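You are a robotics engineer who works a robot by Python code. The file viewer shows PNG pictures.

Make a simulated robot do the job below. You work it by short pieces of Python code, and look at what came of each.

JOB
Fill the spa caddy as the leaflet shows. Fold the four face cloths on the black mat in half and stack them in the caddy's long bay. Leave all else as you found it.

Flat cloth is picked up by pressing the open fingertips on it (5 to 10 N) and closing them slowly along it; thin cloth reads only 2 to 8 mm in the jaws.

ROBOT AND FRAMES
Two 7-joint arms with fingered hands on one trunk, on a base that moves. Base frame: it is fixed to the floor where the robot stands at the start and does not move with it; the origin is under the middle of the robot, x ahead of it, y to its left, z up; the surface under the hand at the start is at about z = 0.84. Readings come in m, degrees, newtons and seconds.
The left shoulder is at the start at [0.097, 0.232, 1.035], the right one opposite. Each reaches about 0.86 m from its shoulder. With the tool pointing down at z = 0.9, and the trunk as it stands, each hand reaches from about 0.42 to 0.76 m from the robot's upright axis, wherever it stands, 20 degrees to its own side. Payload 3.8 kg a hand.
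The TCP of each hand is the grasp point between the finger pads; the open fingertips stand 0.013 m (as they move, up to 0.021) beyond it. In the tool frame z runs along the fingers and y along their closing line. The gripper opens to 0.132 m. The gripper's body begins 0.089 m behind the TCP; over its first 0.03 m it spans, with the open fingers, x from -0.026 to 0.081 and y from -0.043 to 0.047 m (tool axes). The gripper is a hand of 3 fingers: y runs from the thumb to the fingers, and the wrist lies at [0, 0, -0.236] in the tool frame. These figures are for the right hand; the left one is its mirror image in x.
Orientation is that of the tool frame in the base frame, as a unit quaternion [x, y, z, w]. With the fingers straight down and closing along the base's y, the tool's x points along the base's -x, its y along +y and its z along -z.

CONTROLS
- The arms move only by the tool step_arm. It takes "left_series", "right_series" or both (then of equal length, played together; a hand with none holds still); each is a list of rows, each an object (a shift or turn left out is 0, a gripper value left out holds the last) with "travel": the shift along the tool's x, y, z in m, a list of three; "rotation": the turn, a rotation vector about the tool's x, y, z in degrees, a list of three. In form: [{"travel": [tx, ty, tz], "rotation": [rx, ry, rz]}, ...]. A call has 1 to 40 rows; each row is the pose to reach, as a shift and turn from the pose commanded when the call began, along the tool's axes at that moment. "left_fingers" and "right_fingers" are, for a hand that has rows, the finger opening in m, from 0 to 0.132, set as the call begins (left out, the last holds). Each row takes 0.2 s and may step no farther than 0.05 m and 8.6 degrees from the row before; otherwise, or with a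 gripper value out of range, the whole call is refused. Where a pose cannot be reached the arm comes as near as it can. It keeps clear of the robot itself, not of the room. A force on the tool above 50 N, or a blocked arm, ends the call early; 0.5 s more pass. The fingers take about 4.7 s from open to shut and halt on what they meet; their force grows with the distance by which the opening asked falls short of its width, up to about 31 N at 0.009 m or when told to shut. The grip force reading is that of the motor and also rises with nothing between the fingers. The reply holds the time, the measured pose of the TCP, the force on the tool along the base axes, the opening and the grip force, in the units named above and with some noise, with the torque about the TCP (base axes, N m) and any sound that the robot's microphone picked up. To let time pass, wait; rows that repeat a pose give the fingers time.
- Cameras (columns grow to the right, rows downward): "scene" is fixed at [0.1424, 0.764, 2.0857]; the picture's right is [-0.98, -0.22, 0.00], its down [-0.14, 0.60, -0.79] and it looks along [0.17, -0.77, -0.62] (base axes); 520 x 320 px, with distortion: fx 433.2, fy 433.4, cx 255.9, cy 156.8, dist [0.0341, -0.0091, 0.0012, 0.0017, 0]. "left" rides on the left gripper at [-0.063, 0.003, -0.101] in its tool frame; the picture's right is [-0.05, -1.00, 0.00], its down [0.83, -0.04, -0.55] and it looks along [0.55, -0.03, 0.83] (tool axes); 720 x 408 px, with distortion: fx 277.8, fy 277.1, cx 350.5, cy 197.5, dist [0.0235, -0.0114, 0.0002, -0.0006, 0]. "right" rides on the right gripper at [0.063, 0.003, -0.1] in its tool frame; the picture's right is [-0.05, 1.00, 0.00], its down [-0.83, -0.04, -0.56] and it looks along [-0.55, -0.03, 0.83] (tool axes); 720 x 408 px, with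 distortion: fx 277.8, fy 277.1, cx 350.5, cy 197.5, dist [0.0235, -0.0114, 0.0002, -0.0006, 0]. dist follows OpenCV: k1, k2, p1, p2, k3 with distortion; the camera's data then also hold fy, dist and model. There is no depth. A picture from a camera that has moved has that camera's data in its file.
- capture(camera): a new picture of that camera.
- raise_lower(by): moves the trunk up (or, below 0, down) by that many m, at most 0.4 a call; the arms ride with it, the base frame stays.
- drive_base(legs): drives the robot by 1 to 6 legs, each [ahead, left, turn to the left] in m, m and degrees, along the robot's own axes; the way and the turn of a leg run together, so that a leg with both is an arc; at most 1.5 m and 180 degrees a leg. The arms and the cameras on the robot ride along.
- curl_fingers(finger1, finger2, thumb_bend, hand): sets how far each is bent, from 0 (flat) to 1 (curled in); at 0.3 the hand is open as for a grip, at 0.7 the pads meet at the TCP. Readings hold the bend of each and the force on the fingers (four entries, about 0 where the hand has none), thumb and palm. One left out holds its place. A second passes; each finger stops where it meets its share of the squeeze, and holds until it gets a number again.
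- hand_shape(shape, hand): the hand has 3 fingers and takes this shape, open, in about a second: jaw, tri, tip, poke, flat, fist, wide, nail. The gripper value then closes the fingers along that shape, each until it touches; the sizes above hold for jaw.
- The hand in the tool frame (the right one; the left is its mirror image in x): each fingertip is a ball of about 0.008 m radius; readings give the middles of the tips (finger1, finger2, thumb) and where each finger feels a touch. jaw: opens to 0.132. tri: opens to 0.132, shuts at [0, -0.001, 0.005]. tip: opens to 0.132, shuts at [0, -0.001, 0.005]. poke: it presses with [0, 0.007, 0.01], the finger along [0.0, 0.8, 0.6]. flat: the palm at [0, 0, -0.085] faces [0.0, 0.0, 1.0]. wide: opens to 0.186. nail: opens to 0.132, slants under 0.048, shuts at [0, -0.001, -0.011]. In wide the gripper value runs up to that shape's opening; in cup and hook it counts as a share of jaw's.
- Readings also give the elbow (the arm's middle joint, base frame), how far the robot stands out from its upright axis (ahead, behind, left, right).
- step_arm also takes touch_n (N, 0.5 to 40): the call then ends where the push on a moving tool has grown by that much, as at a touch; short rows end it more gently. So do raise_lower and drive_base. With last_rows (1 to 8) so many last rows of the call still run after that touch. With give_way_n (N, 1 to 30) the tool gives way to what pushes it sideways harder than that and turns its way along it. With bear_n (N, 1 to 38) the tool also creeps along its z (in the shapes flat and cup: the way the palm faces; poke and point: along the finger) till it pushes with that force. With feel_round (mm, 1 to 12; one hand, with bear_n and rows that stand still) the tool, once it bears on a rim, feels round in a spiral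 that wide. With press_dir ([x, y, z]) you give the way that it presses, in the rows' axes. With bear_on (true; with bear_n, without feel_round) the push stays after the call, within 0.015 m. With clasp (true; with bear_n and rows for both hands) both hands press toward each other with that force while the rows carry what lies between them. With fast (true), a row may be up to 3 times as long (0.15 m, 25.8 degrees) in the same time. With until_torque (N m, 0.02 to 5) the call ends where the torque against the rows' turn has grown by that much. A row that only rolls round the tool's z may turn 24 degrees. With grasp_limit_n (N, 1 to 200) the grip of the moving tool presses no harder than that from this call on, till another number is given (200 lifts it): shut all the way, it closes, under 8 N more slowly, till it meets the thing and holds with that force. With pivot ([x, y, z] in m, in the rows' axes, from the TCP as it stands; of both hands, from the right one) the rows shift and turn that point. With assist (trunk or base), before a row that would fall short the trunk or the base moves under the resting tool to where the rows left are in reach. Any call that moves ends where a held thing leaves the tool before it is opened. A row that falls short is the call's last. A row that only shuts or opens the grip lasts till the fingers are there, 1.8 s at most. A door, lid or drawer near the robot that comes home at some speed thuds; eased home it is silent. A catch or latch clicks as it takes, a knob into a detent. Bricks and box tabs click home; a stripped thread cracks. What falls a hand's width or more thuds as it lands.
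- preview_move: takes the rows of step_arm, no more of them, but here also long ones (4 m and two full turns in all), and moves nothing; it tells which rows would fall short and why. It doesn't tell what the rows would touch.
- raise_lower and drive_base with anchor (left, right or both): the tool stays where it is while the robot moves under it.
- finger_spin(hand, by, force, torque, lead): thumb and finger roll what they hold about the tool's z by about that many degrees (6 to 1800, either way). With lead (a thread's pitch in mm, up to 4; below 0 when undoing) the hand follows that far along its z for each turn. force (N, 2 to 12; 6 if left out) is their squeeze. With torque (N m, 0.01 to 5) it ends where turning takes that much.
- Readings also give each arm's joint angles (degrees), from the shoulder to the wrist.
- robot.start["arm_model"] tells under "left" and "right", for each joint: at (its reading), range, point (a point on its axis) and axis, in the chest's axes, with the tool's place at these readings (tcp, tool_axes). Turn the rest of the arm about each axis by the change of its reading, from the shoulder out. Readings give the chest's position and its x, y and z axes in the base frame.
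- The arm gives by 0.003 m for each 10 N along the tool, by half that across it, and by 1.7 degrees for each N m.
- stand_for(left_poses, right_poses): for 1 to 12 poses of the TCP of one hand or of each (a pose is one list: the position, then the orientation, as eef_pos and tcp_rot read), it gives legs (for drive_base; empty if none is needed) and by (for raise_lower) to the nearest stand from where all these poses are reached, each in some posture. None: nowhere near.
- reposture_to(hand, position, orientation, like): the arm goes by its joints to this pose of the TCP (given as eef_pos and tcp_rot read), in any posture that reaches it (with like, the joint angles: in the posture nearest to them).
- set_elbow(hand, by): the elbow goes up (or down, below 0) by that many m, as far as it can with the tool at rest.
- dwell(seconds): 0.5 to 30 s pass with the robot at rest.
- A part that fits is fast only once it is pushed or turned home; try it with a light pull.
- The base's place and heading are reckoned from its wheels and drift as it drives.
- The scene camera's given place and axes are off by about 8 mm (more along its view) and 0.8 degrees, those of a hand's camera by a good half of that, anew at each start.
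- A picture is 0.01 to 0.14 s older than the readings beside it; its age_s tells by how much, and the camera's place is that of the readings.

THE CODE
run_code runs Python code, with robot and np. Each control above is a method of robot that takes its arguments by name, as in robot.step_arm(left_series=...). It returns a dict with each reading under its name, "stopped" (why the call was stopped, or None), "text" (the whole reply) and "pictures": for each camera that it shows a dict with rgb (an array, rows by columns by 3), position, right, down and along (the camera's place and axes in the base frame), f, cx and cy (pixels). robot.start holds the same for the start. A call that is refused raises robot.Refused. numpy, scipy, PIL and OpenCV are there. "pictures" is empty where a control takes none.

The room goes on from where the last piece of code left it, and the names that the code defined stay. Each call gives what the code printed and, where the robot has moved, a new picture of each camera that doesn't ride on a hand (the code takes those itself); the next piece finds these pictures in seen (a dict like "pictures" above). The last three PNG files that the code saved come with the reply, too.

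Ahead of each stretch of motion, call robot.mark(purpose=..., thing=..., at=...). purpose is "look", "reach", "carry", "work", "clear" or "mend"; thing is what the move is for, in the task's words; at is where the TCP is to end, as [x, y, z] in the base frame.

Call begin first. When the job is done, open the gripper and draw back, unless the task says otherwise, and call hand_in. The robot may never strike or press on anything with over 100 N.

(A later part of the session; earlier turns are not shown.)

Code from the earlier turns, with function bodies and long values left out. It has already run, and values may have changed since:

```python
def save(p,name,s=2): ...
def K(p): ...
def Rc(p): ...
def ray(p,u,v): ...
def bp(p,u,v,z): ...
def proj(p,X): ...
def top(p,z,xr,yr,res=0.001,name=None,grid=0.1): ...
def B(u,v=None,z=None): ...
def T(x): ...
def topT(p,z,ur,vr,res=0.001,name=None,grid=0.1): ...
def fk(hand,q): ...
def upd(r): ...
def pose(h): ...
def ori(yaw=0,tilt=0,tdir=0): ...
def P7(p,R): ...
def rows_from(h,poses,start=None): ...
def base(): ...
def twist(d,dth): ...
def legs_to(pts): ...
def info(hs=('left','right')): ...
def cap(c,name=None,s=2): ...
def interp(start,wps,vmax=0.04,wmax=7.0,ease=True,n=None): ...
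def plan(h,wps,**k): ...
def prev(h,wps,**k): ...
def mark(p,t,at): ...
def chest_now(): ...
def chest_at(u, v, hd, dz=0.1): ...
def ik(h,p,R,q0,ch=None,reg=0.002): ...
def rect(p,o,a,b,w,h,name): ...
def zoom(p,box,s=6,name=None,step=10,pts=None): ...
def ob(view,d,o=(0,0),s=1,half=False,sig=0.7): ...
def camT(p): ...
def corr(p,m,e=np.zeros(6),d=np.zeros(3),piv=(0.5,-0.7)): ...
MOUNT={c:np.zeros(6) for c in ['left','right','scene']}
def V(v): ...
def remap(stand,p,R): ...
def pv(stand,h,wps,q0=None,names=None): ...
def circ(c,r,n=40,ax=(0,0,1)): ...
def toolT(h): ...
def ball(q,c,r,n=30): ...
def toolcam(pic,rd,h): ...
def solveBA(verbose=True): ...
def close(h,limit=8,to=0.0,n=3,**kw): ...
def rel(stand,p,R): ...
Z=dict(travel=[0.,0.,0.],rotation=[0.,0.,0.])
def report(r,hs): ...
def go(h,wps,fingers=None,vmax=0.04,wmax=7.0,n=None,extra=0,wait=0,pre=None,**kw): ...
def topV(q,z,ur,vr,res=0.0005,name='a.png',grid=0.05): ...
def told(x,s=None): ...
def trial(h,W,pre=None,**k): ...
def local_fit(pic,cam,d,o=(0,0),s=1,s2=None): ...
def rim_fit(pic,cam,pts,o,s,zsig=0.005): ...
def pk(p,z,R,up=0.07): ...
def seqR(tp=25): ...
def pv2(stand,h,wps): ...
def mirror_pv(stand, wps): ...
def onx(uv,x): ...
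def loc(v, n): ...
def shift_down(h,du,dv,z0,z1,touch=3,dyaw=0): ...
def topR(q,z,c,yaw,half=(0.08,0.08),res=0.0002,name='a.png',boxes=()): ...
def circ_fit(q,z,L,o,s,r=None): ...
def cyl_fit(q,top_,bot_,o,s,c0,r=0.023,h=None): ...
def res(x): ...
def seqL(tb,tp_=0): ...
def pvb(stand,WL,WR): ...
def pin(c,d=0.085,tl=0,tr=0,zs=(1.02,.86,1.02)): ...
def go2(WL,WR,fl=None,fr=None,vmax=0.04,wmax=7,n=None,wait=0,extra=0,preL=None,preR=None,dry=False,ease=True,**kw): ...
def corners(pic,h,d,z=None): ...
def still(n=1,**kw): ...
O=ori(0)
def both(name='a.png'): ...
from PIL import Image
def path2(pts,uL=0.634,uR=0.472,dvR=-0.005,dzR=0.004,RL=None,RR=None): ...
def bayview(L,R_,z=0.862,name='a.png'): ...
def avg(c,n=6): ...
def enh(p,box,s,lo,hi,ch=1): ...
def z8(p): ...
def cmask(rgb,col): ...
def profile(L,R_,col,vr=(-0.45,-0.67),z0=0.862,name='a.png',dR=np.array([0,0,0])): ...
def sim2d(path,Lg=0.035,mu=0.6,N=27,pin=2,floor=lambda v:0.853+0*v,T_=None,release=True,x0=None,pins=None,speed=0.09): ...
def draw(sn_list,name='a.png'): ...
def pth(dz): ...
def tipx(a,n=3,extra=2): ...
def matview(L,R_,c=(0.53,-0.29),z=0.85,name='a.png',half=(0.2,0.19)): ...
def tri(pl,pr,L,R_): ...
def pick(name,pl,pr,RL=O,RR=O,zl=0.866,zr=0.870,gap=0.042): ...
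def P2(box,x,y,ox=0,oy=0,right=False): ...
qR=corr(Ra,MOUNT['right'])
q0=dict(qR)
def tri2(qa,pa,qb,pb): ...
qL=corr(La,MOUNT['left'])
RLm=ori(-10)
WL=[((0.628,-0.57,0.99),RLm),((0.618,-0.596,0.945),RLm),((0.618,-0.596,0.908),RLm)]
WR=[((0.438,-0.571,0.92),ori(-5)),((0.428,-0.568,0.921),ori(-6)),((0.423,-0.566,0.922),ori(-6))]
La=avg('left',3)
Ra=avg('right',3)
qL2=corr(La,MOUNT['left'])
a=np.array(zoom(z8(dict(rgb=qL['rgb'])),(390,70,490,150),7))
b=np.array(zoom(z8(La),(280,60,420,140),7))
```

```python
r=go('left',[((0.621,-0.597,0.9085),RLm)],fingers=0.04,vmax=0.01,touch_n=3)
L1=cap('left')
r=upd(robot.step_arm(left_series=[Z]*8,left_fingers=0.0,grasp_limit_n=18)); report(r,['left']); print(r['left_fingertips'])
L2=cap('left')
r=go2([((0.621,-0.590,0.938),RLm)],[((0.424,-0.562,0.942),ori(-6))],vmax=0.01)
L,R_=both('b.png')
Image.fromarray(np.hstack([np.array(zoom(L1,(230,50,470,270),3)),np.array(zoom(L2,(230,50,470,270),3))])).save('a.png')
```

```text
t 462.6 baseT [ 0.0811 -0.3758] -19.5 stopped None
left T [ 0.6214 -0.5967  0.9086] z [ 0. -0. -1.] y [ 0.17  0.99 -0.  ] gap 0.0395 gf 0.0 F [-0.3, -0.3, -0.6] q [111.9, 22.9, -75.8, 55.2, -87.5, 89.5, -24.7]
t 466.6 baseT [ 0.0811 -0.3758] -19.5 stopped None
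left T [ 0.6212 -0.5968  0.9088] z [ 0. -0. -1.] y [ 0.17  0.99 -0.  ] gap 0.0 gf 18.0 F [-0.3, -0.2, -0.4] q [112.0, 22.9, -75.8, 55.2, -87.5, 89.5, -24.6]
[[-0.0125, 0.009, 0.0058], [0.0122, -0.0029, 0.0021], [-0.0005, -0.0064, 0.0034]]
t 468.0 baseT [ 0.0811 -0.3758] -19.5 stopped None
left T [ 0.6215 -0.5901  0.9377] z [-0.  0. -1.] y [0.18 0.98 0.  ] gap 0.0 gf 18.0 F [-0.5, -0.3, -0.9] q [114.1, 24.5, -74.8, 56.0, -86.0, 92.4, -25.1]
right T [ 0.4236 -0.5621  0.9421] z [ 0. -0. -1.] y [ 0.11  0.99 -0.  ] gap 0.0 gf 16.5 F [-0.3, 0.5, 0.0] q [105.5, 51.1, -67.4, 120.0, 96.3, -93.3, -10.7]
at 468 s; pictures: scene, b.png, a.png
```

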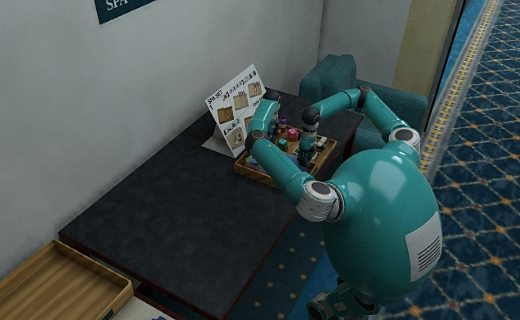

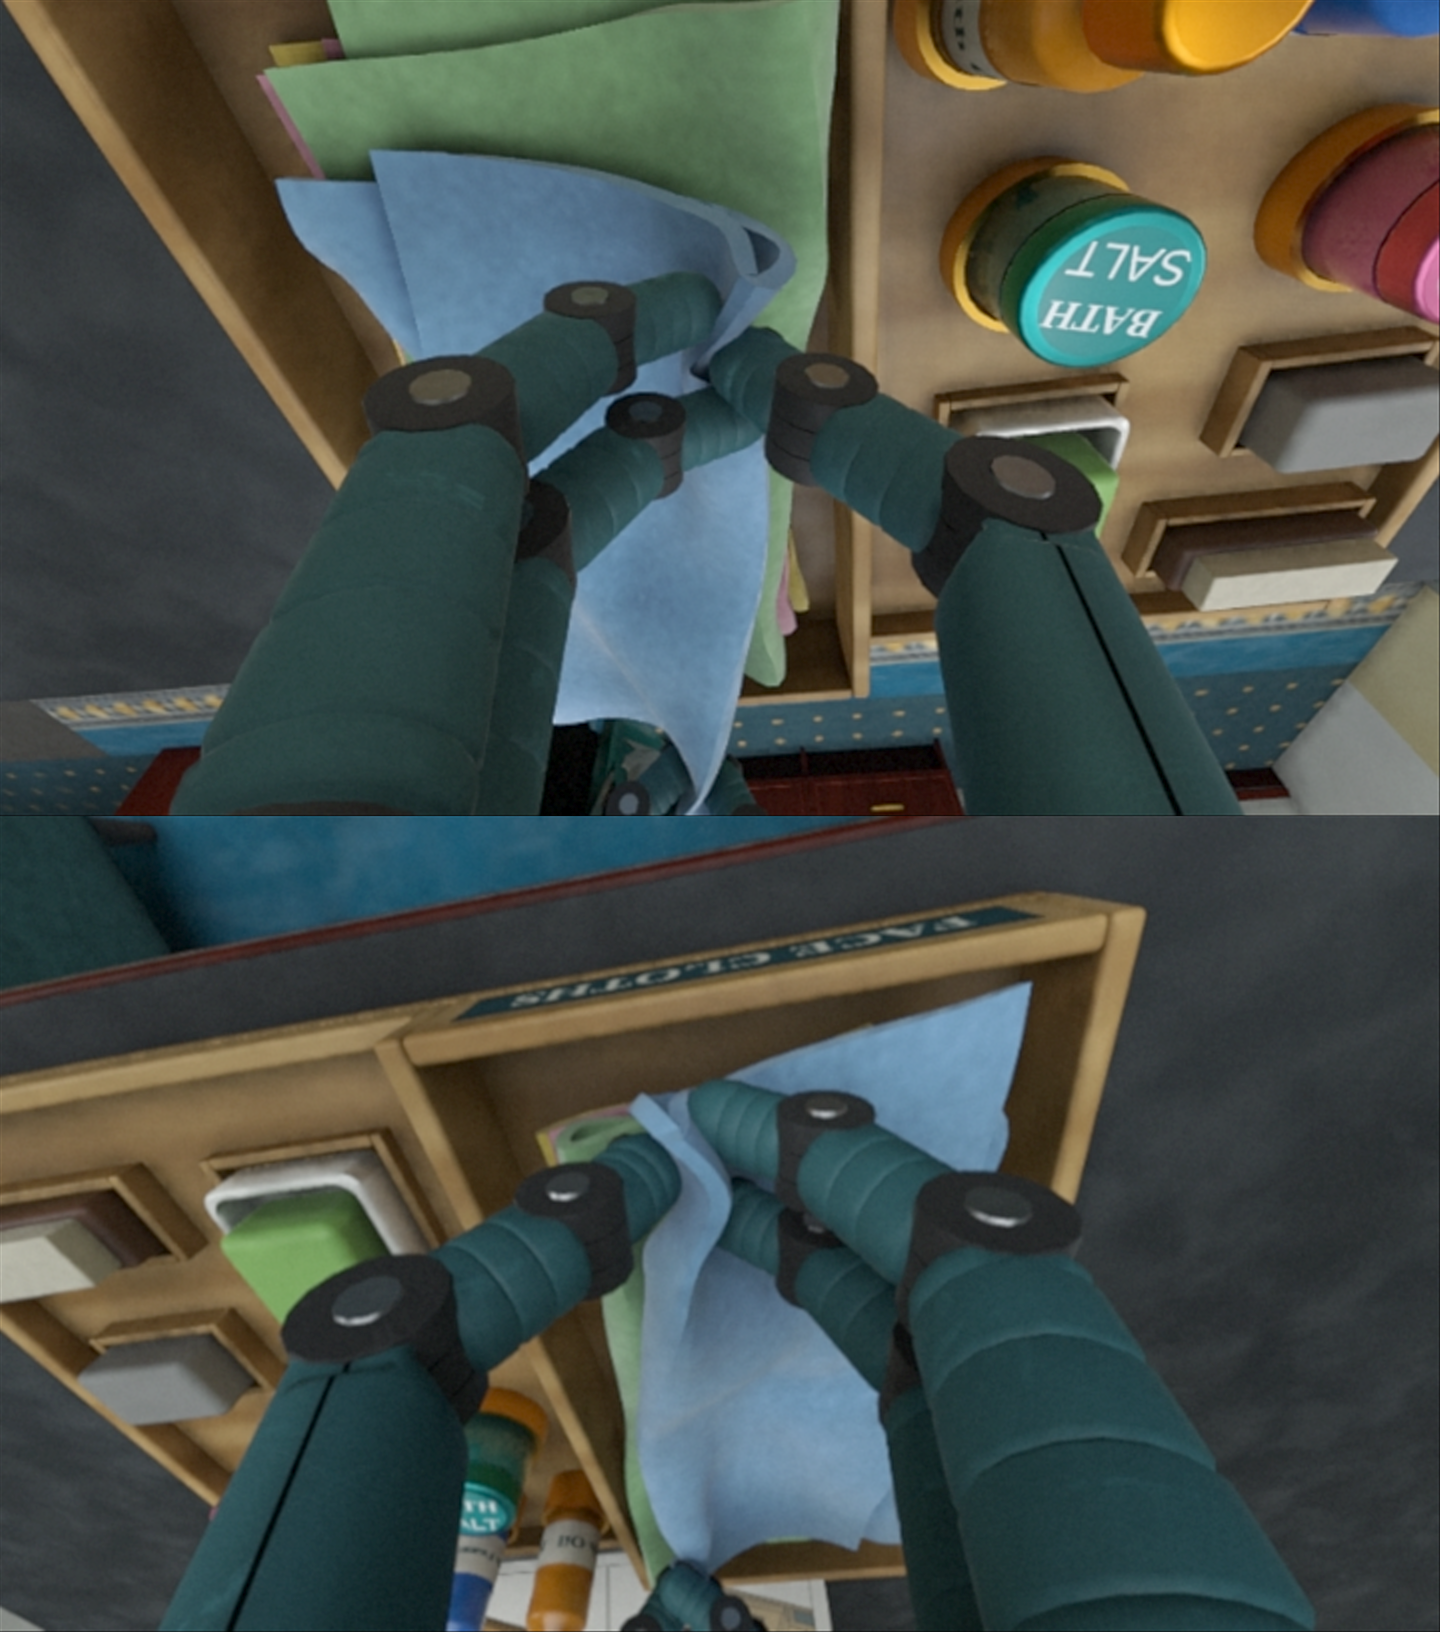

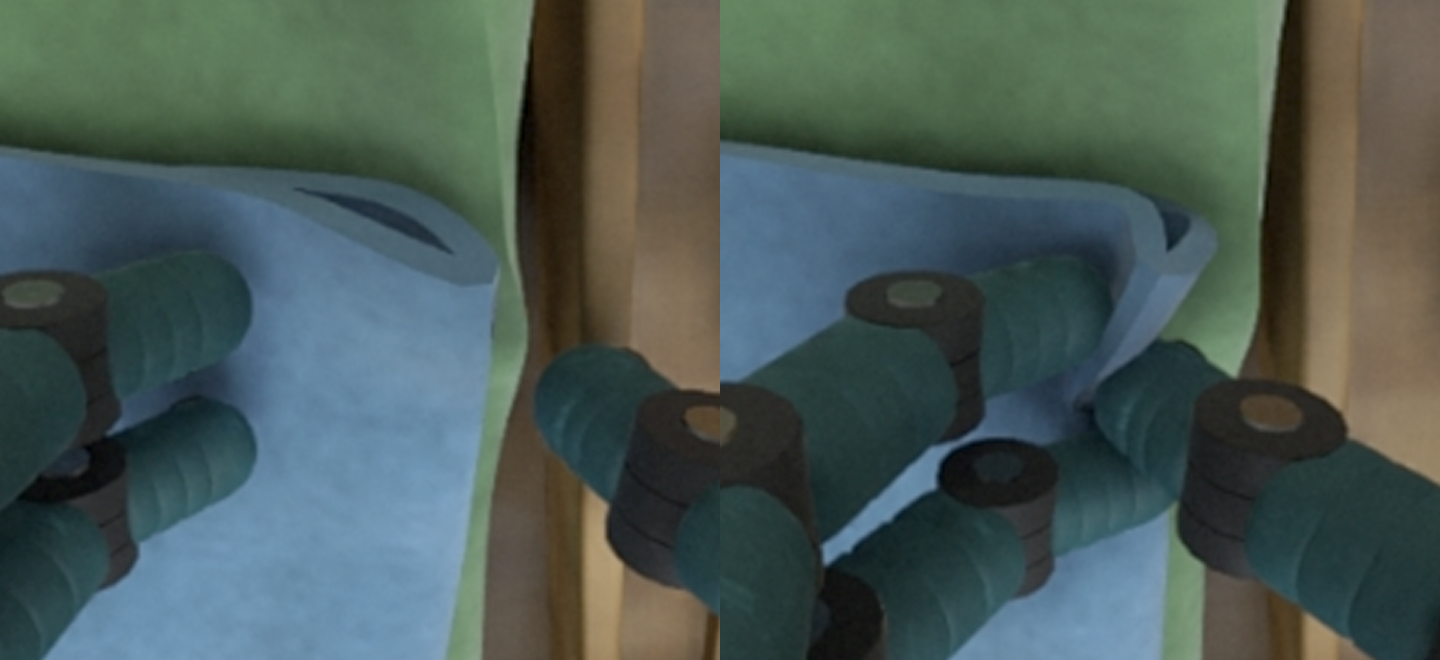

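```python
mark('mend','blue face cloth',(0.659,-0.43,1.065))
WL=[((0.625,-0.56,0.99),ori(-7)),((0.64,-0.51,1.05),ori(-3)),((0.655,-0.47,1.068),O),((0.659,-0.425,1.065),O)]
WR=[((0.425,-0.542,0.992),ori(-4)),((0.438,-0.503,1.053),ori(-2)),((0.452,-0.47,1.072),O),((0.455,-0.428,1.069),O)]
r=go2(WL,WR,vmax=0.018,extra=2)
La=avg('left',3); Ra=avg('right',3); L,R_=both('b.png'); bayview(z8(La),z8(Ra),z=0.886,name='a.png')
```

```text
t 471.5 baseT [ 0.0811 -0.3758] -19.5 stopped None
left T [ 0.6589 -0.4254  1.0645] z [ 0.  0. -1.] y [0.01 1.   0.  ] gap 0.0 gf 17.7 F [-0.6, -0.8, -0.8] q [117.4, 52.2, -68.9, 75.2, -79.0, 104.2, -19.9]
right T [ 0.4552 -0.4276  1.0687] z [-0. -0. -1.] y [-0.  1. -0.] gap 0.0 gf 16.2 F [-0.6, 0.2, -0.2] q [126.8, 30.3, -65.9, 95.2, 109.6, -99.1, -13.3]
at 472 s; pictures: scene, b.png, a.png
```

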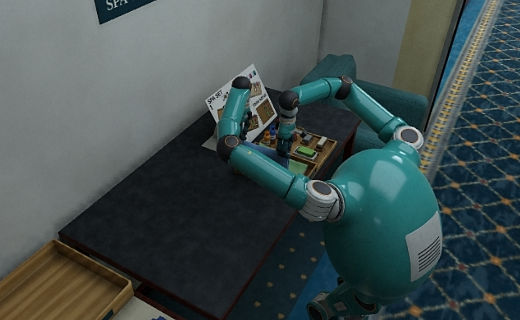

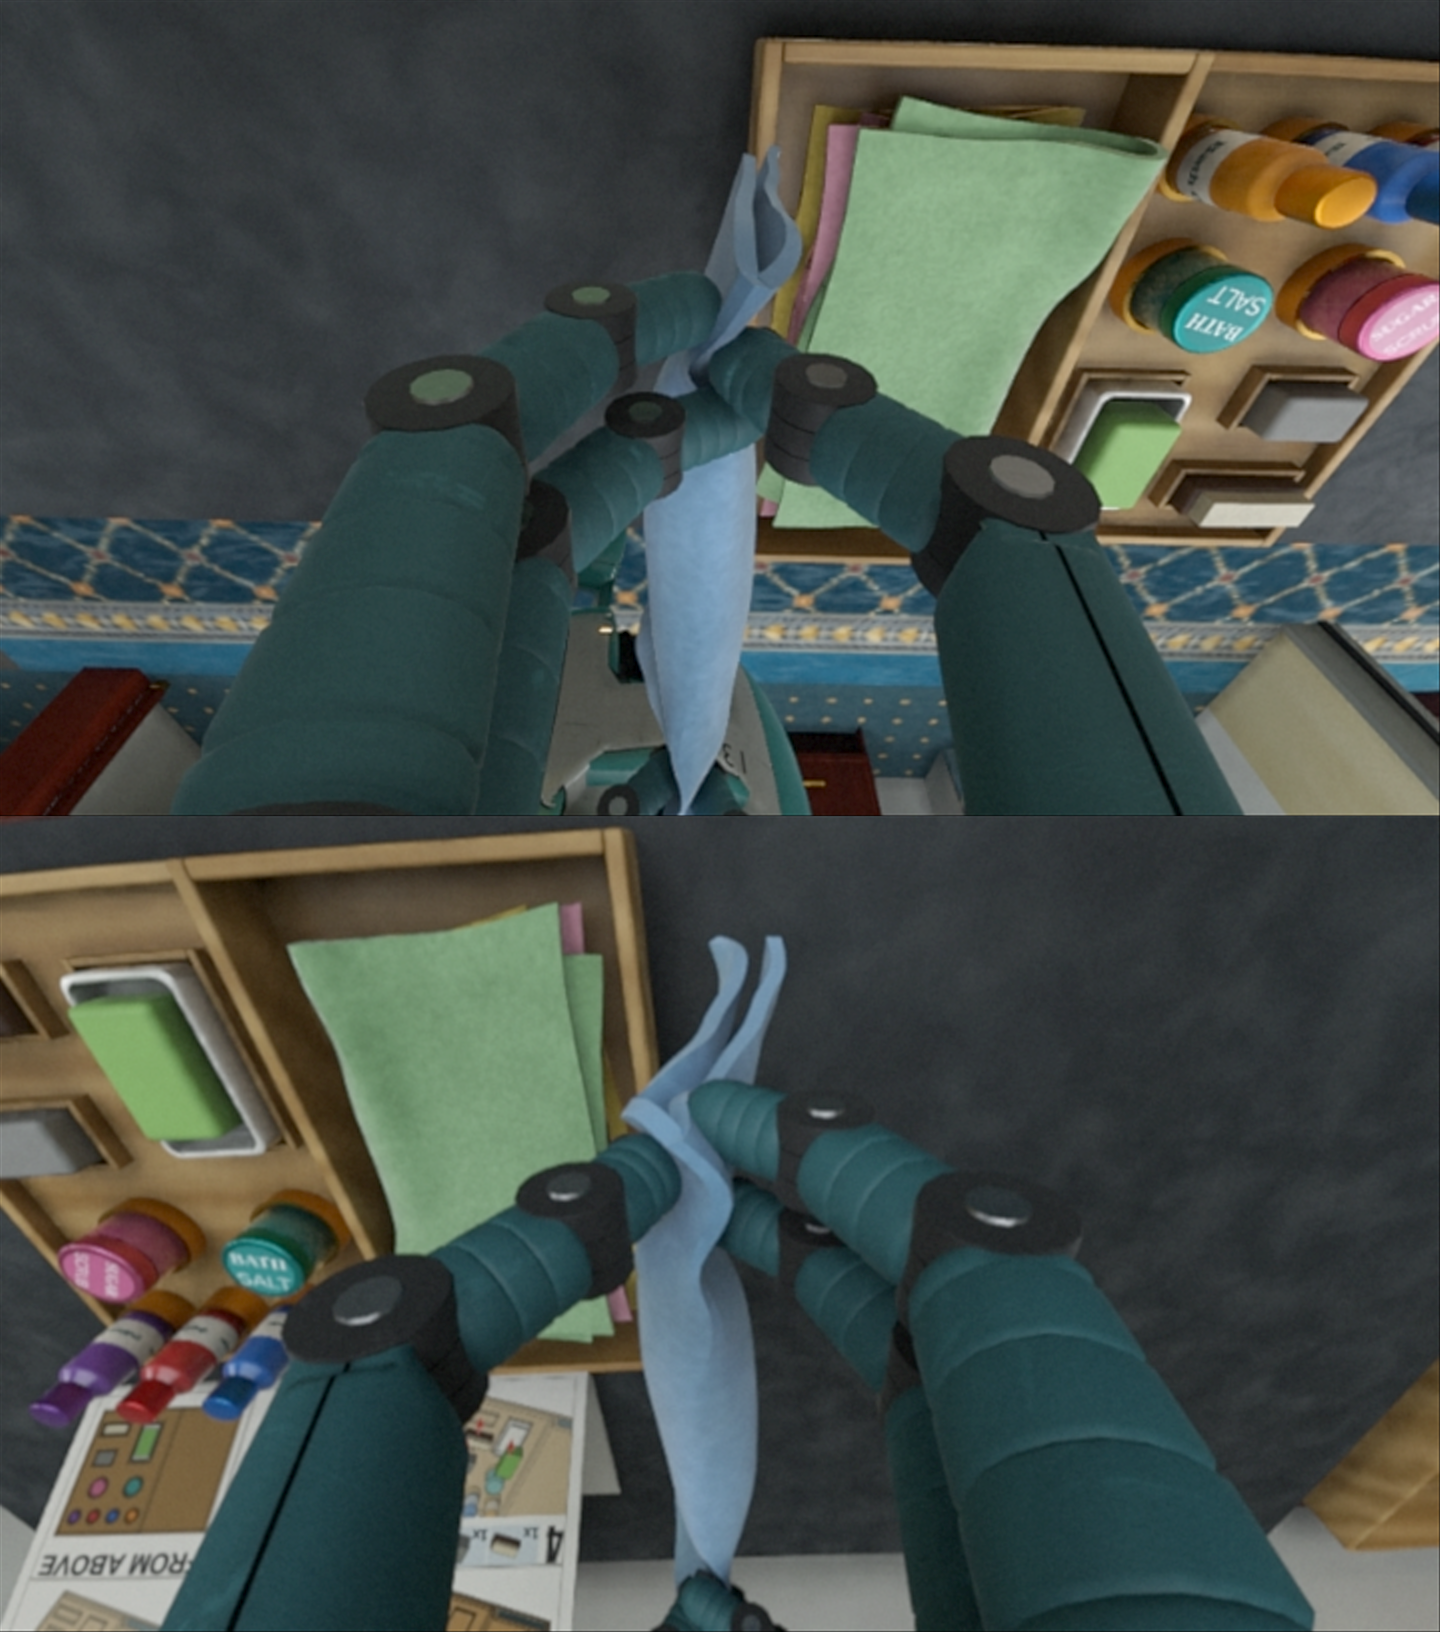

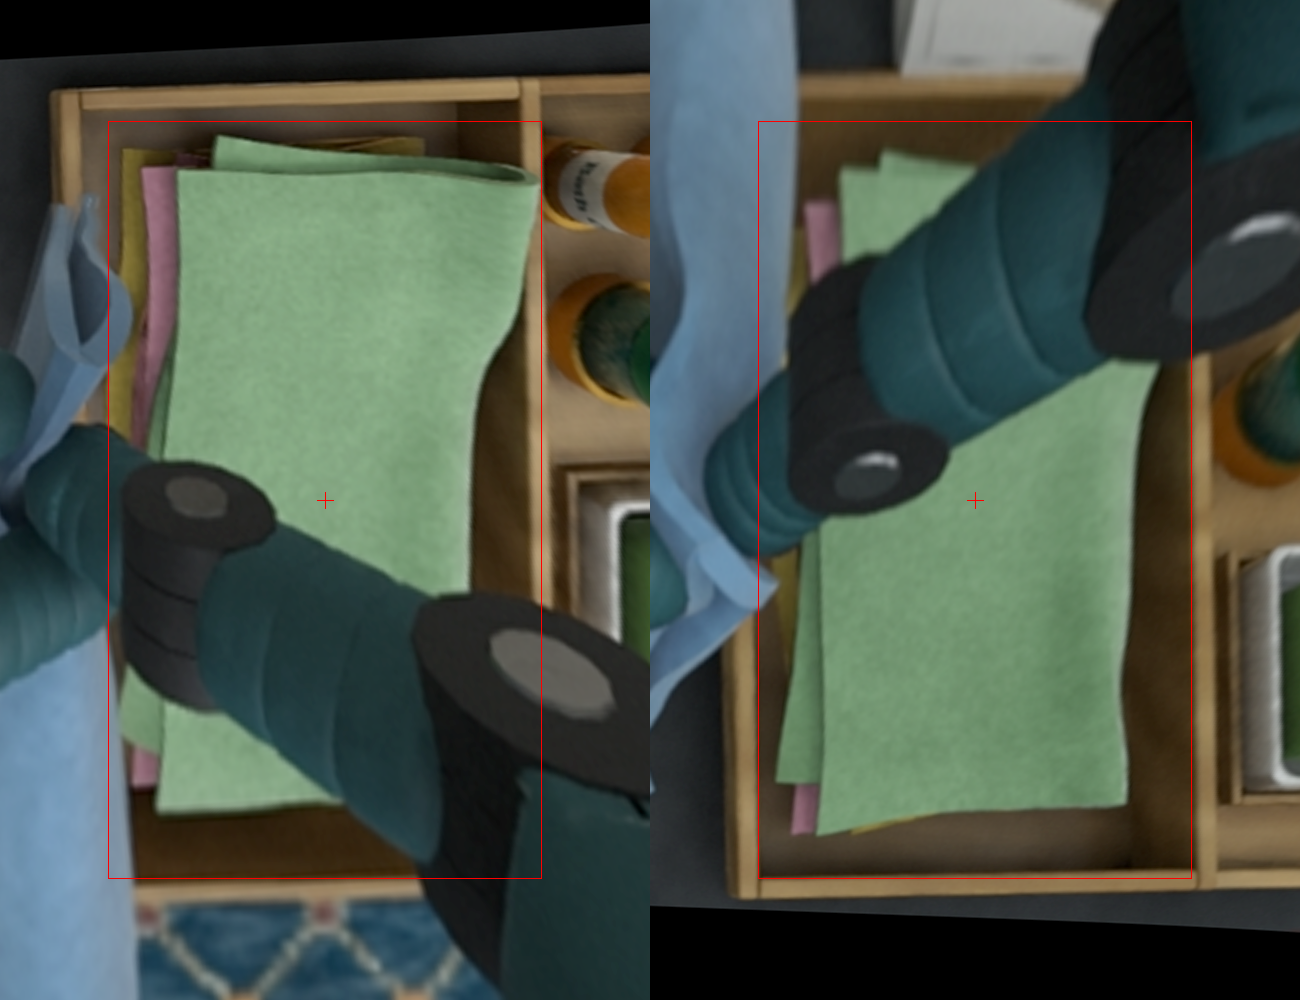

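```python
Sa=avg('scene',10); zoom(z8(Sa),(230,125,320,190),14,name='a.png')
a=np.array(zoom(z8(La),(330,60,420,200),6)); b=np.array(zoom(z8(Ra),(300,45,410,185),6)); Image.fromarray(np.hstack([a,b])).save('b.png')
```

```text
at 472 s; pictures: a.png, b.png
```

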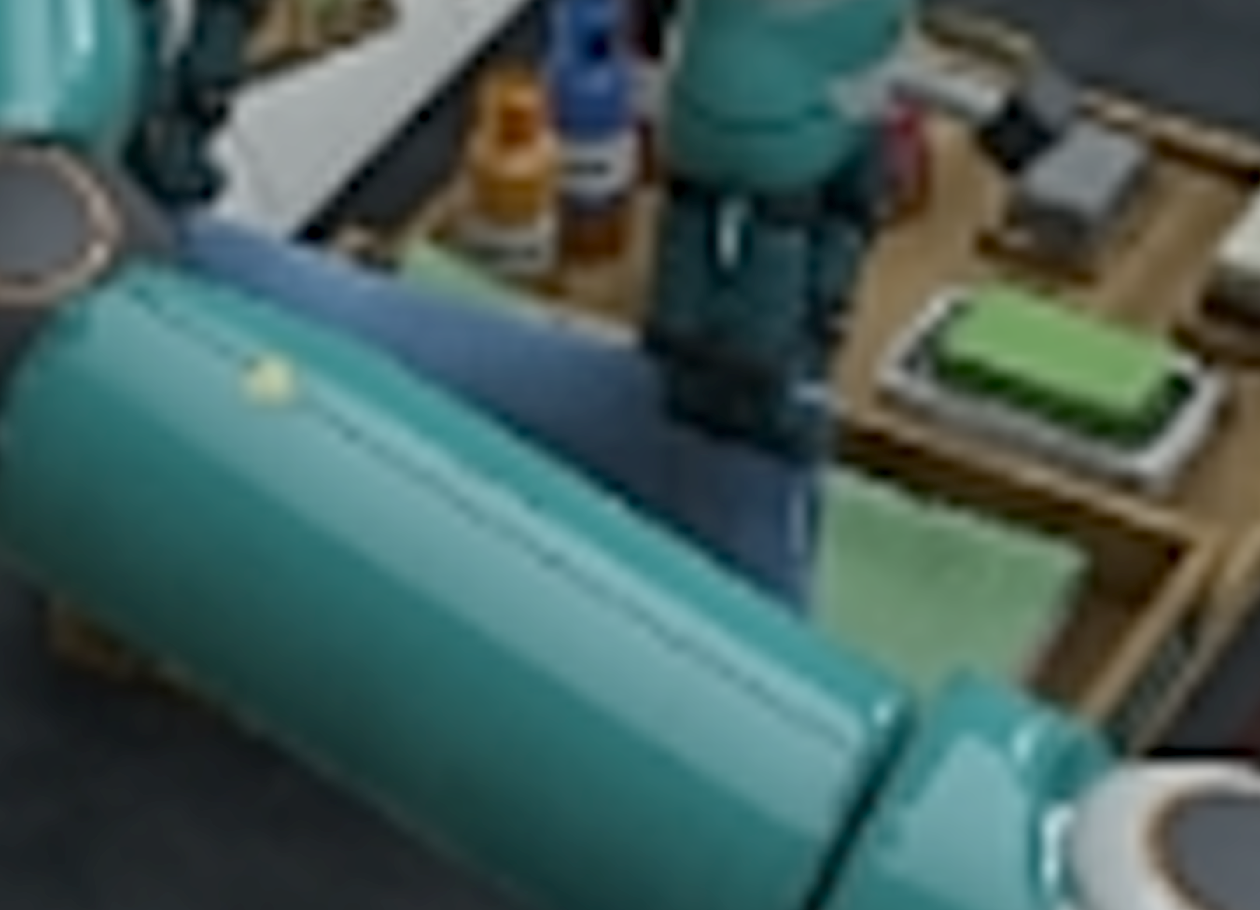

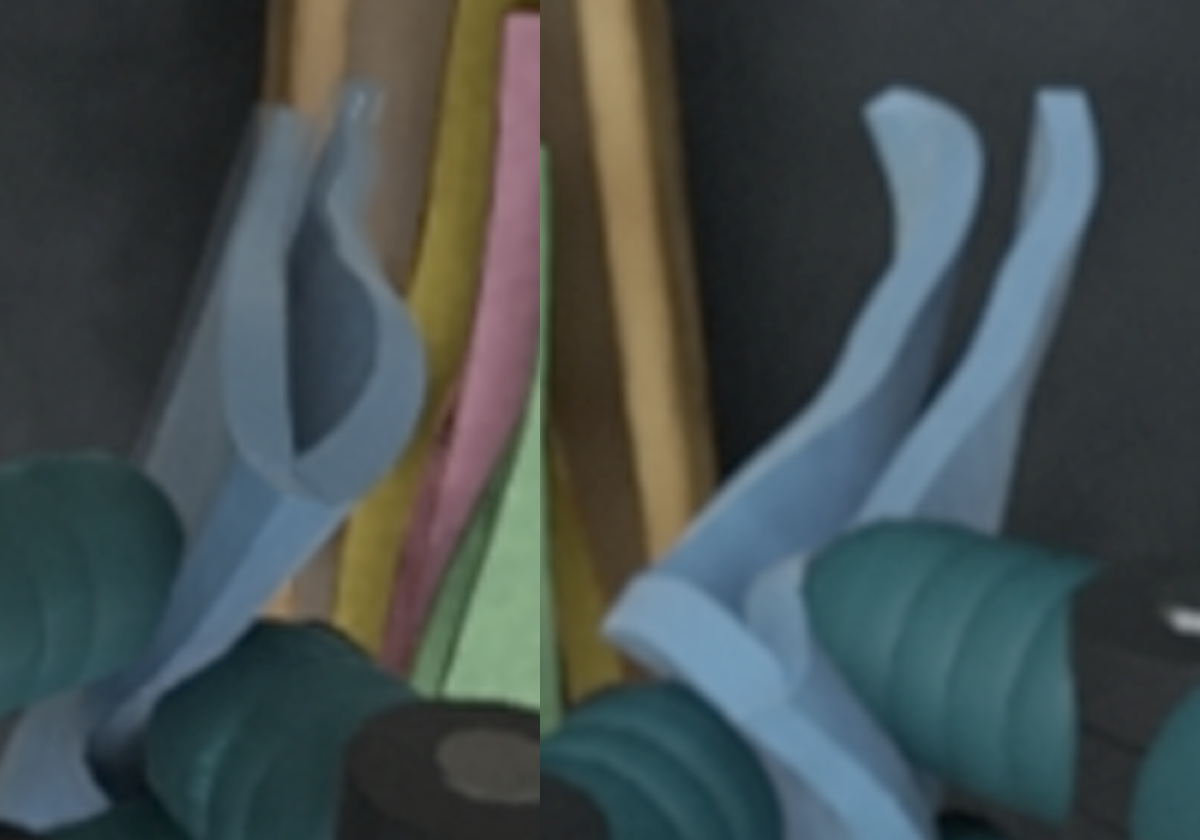

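```python
mark('mend','blue face cloth',(0.661,-0.585,0.928))
WL,WR=path2([(-0.402,1.04),(-0.405,1.012),(-0.44,1.0),(-0.50,0.972),(-0.555,0.948)],uL=0.661,uR=0.457,dvR=-0.003)
r=go2(WL,WR,vmax=0.015,extra=1)
La=avg('left',3); Ra=avg('right',3); L,R_=both('b.png'); bayview(z8(La),z8(Ra),z=0.895,name='a.png')
```

```text
t 476.3 baseT [ 0.0811 -0.3758] -19.5 stopped None
left T [ 0.6611 -0.5551  0.9489] z [-0.   -0.01 -1.  ] y [-0.    1.   -0.01] gap 0.0 gf 18.1 F [-0.2, -0.4, -0.6] q [113.0, 28.6, -73.5, 53.6, -86.5, 93.4, -21.1]
right T [ 0.4575 -0.5582  0.9516] z [ 0.  0. -1.] y [-0.  1.  0.] gap 0.0 gf 15.9 F [-0.1, 0.3, -0.1] q [110.4, 49.5, -72.3, 112.0, 98.4, -90.1, -22.2]
at 476 s; pictures: scene, b.png, a.png
```

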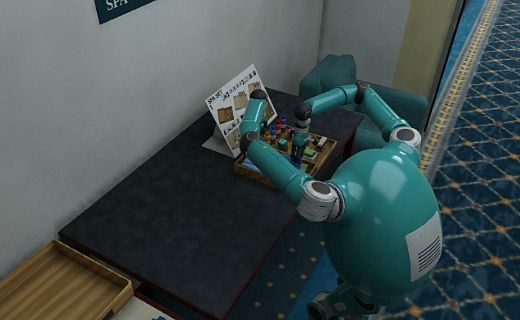

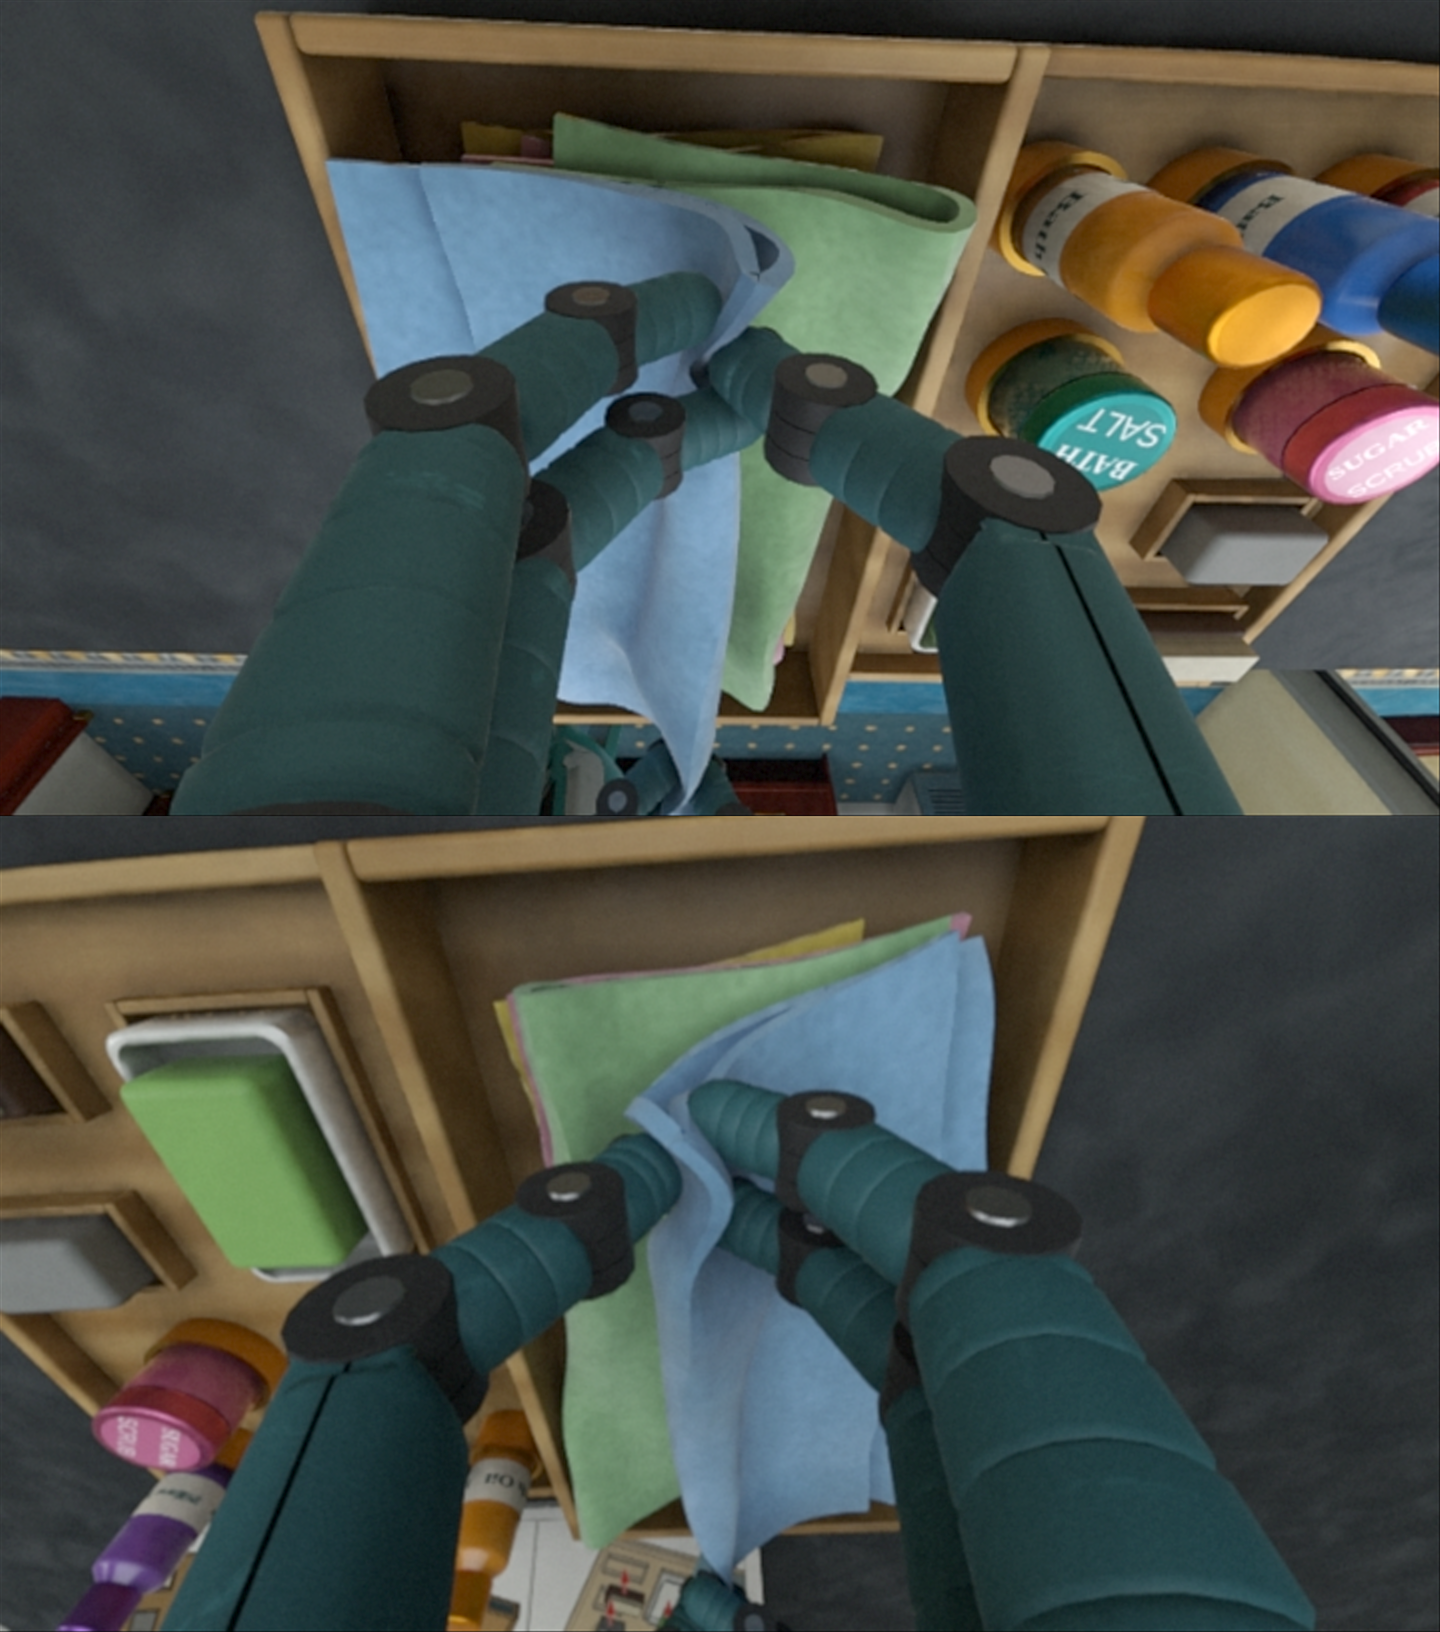

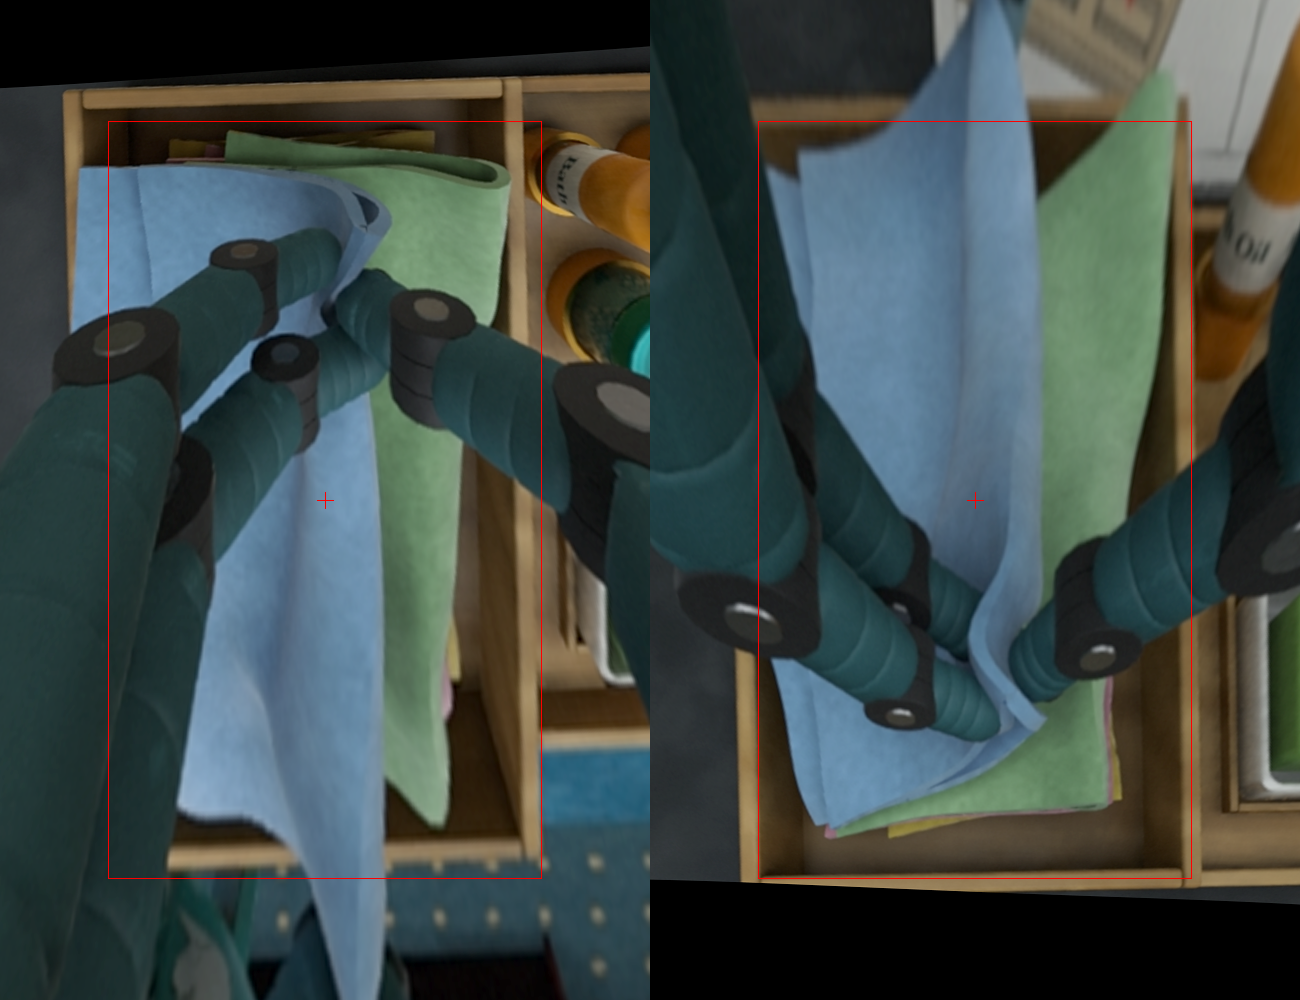

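```python
mark('carry','blue face cloth',(0.661,-0.595,0.926))
WL=[((0.661,-0.580,0.938),O),((0.6605,-0.595,0.926),O)]
WR=[((0.457,-0.576,0.939),O),((0.4565,-0.588,0.926),O)]
r=go2(WL,WR,vmax=0.010)
L1,R1=both('b.png')
mark('clear','blue face cloth',(0.64,-0.53,1.02))
r=still(6,left_fingers=0.03,right_fingers=0.03); print(r['left_fingertips'],r['right_fingertips'])
L,R_=both('a.png')
```

```text
t 478.1 baseT [ 0.0811 -0.3758] -19.5 stopped None
left T [ 0.66   -0.595   0.9256] z [-0.    0.01 -1.  ] y [0.   1.   0.01] gap 0.0 gf 18.0 F [-0.2, -0.2, -0.8] q [114.0, 17.5, -74.9, 37.5, -87.7, 91.8, -26.9]
right T [ 0.4559 -0.5882  0.9262] z [-0. -0. -1.] y [-0.  1. -0.] gap 0.0 gf 15.5 F [-0.3, 0.4, 0.2] q [106.5, 53.2, -73.4, 113.4, 95.7, -88.6, -25.6]
t 480.1 baseT [ 0.0811 -0.3758] -19.5 stopped None
left T [ 0.6601 -0.5949  0.9256] z [-0.    0.01 -1.  ] y [0.   1.   0.01] gap 0.0302 gf 0.0 F [-0.2, -0.5, -0.6] q [114.0, 17.6, -74.9, 37.6, -87.6, 91.8, -26.8]
right T [ 0.4559 -0.5881  0.9265] z [-0. -0. -1.] y [-0.  1. -0.] gap 0.0294 gf 0.0 F [-0.4, 0.3, 0.3] q [106.5, 53.2, -73.4, 113.4, 95.7, -88.6, -25.5]
[[-0.012, 0.023, 0.0056], [0.0122, 0.0227, 0.0049], [0.0004, -0.0248, 0.0039]] [[0.0122, 0.0229, 0.0061], [-0.0121, 0.0234, 0.0056], [0.0002, -0.0237, 0.0042]]
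at 480 s; pictures: scene, b.png, a.png
```

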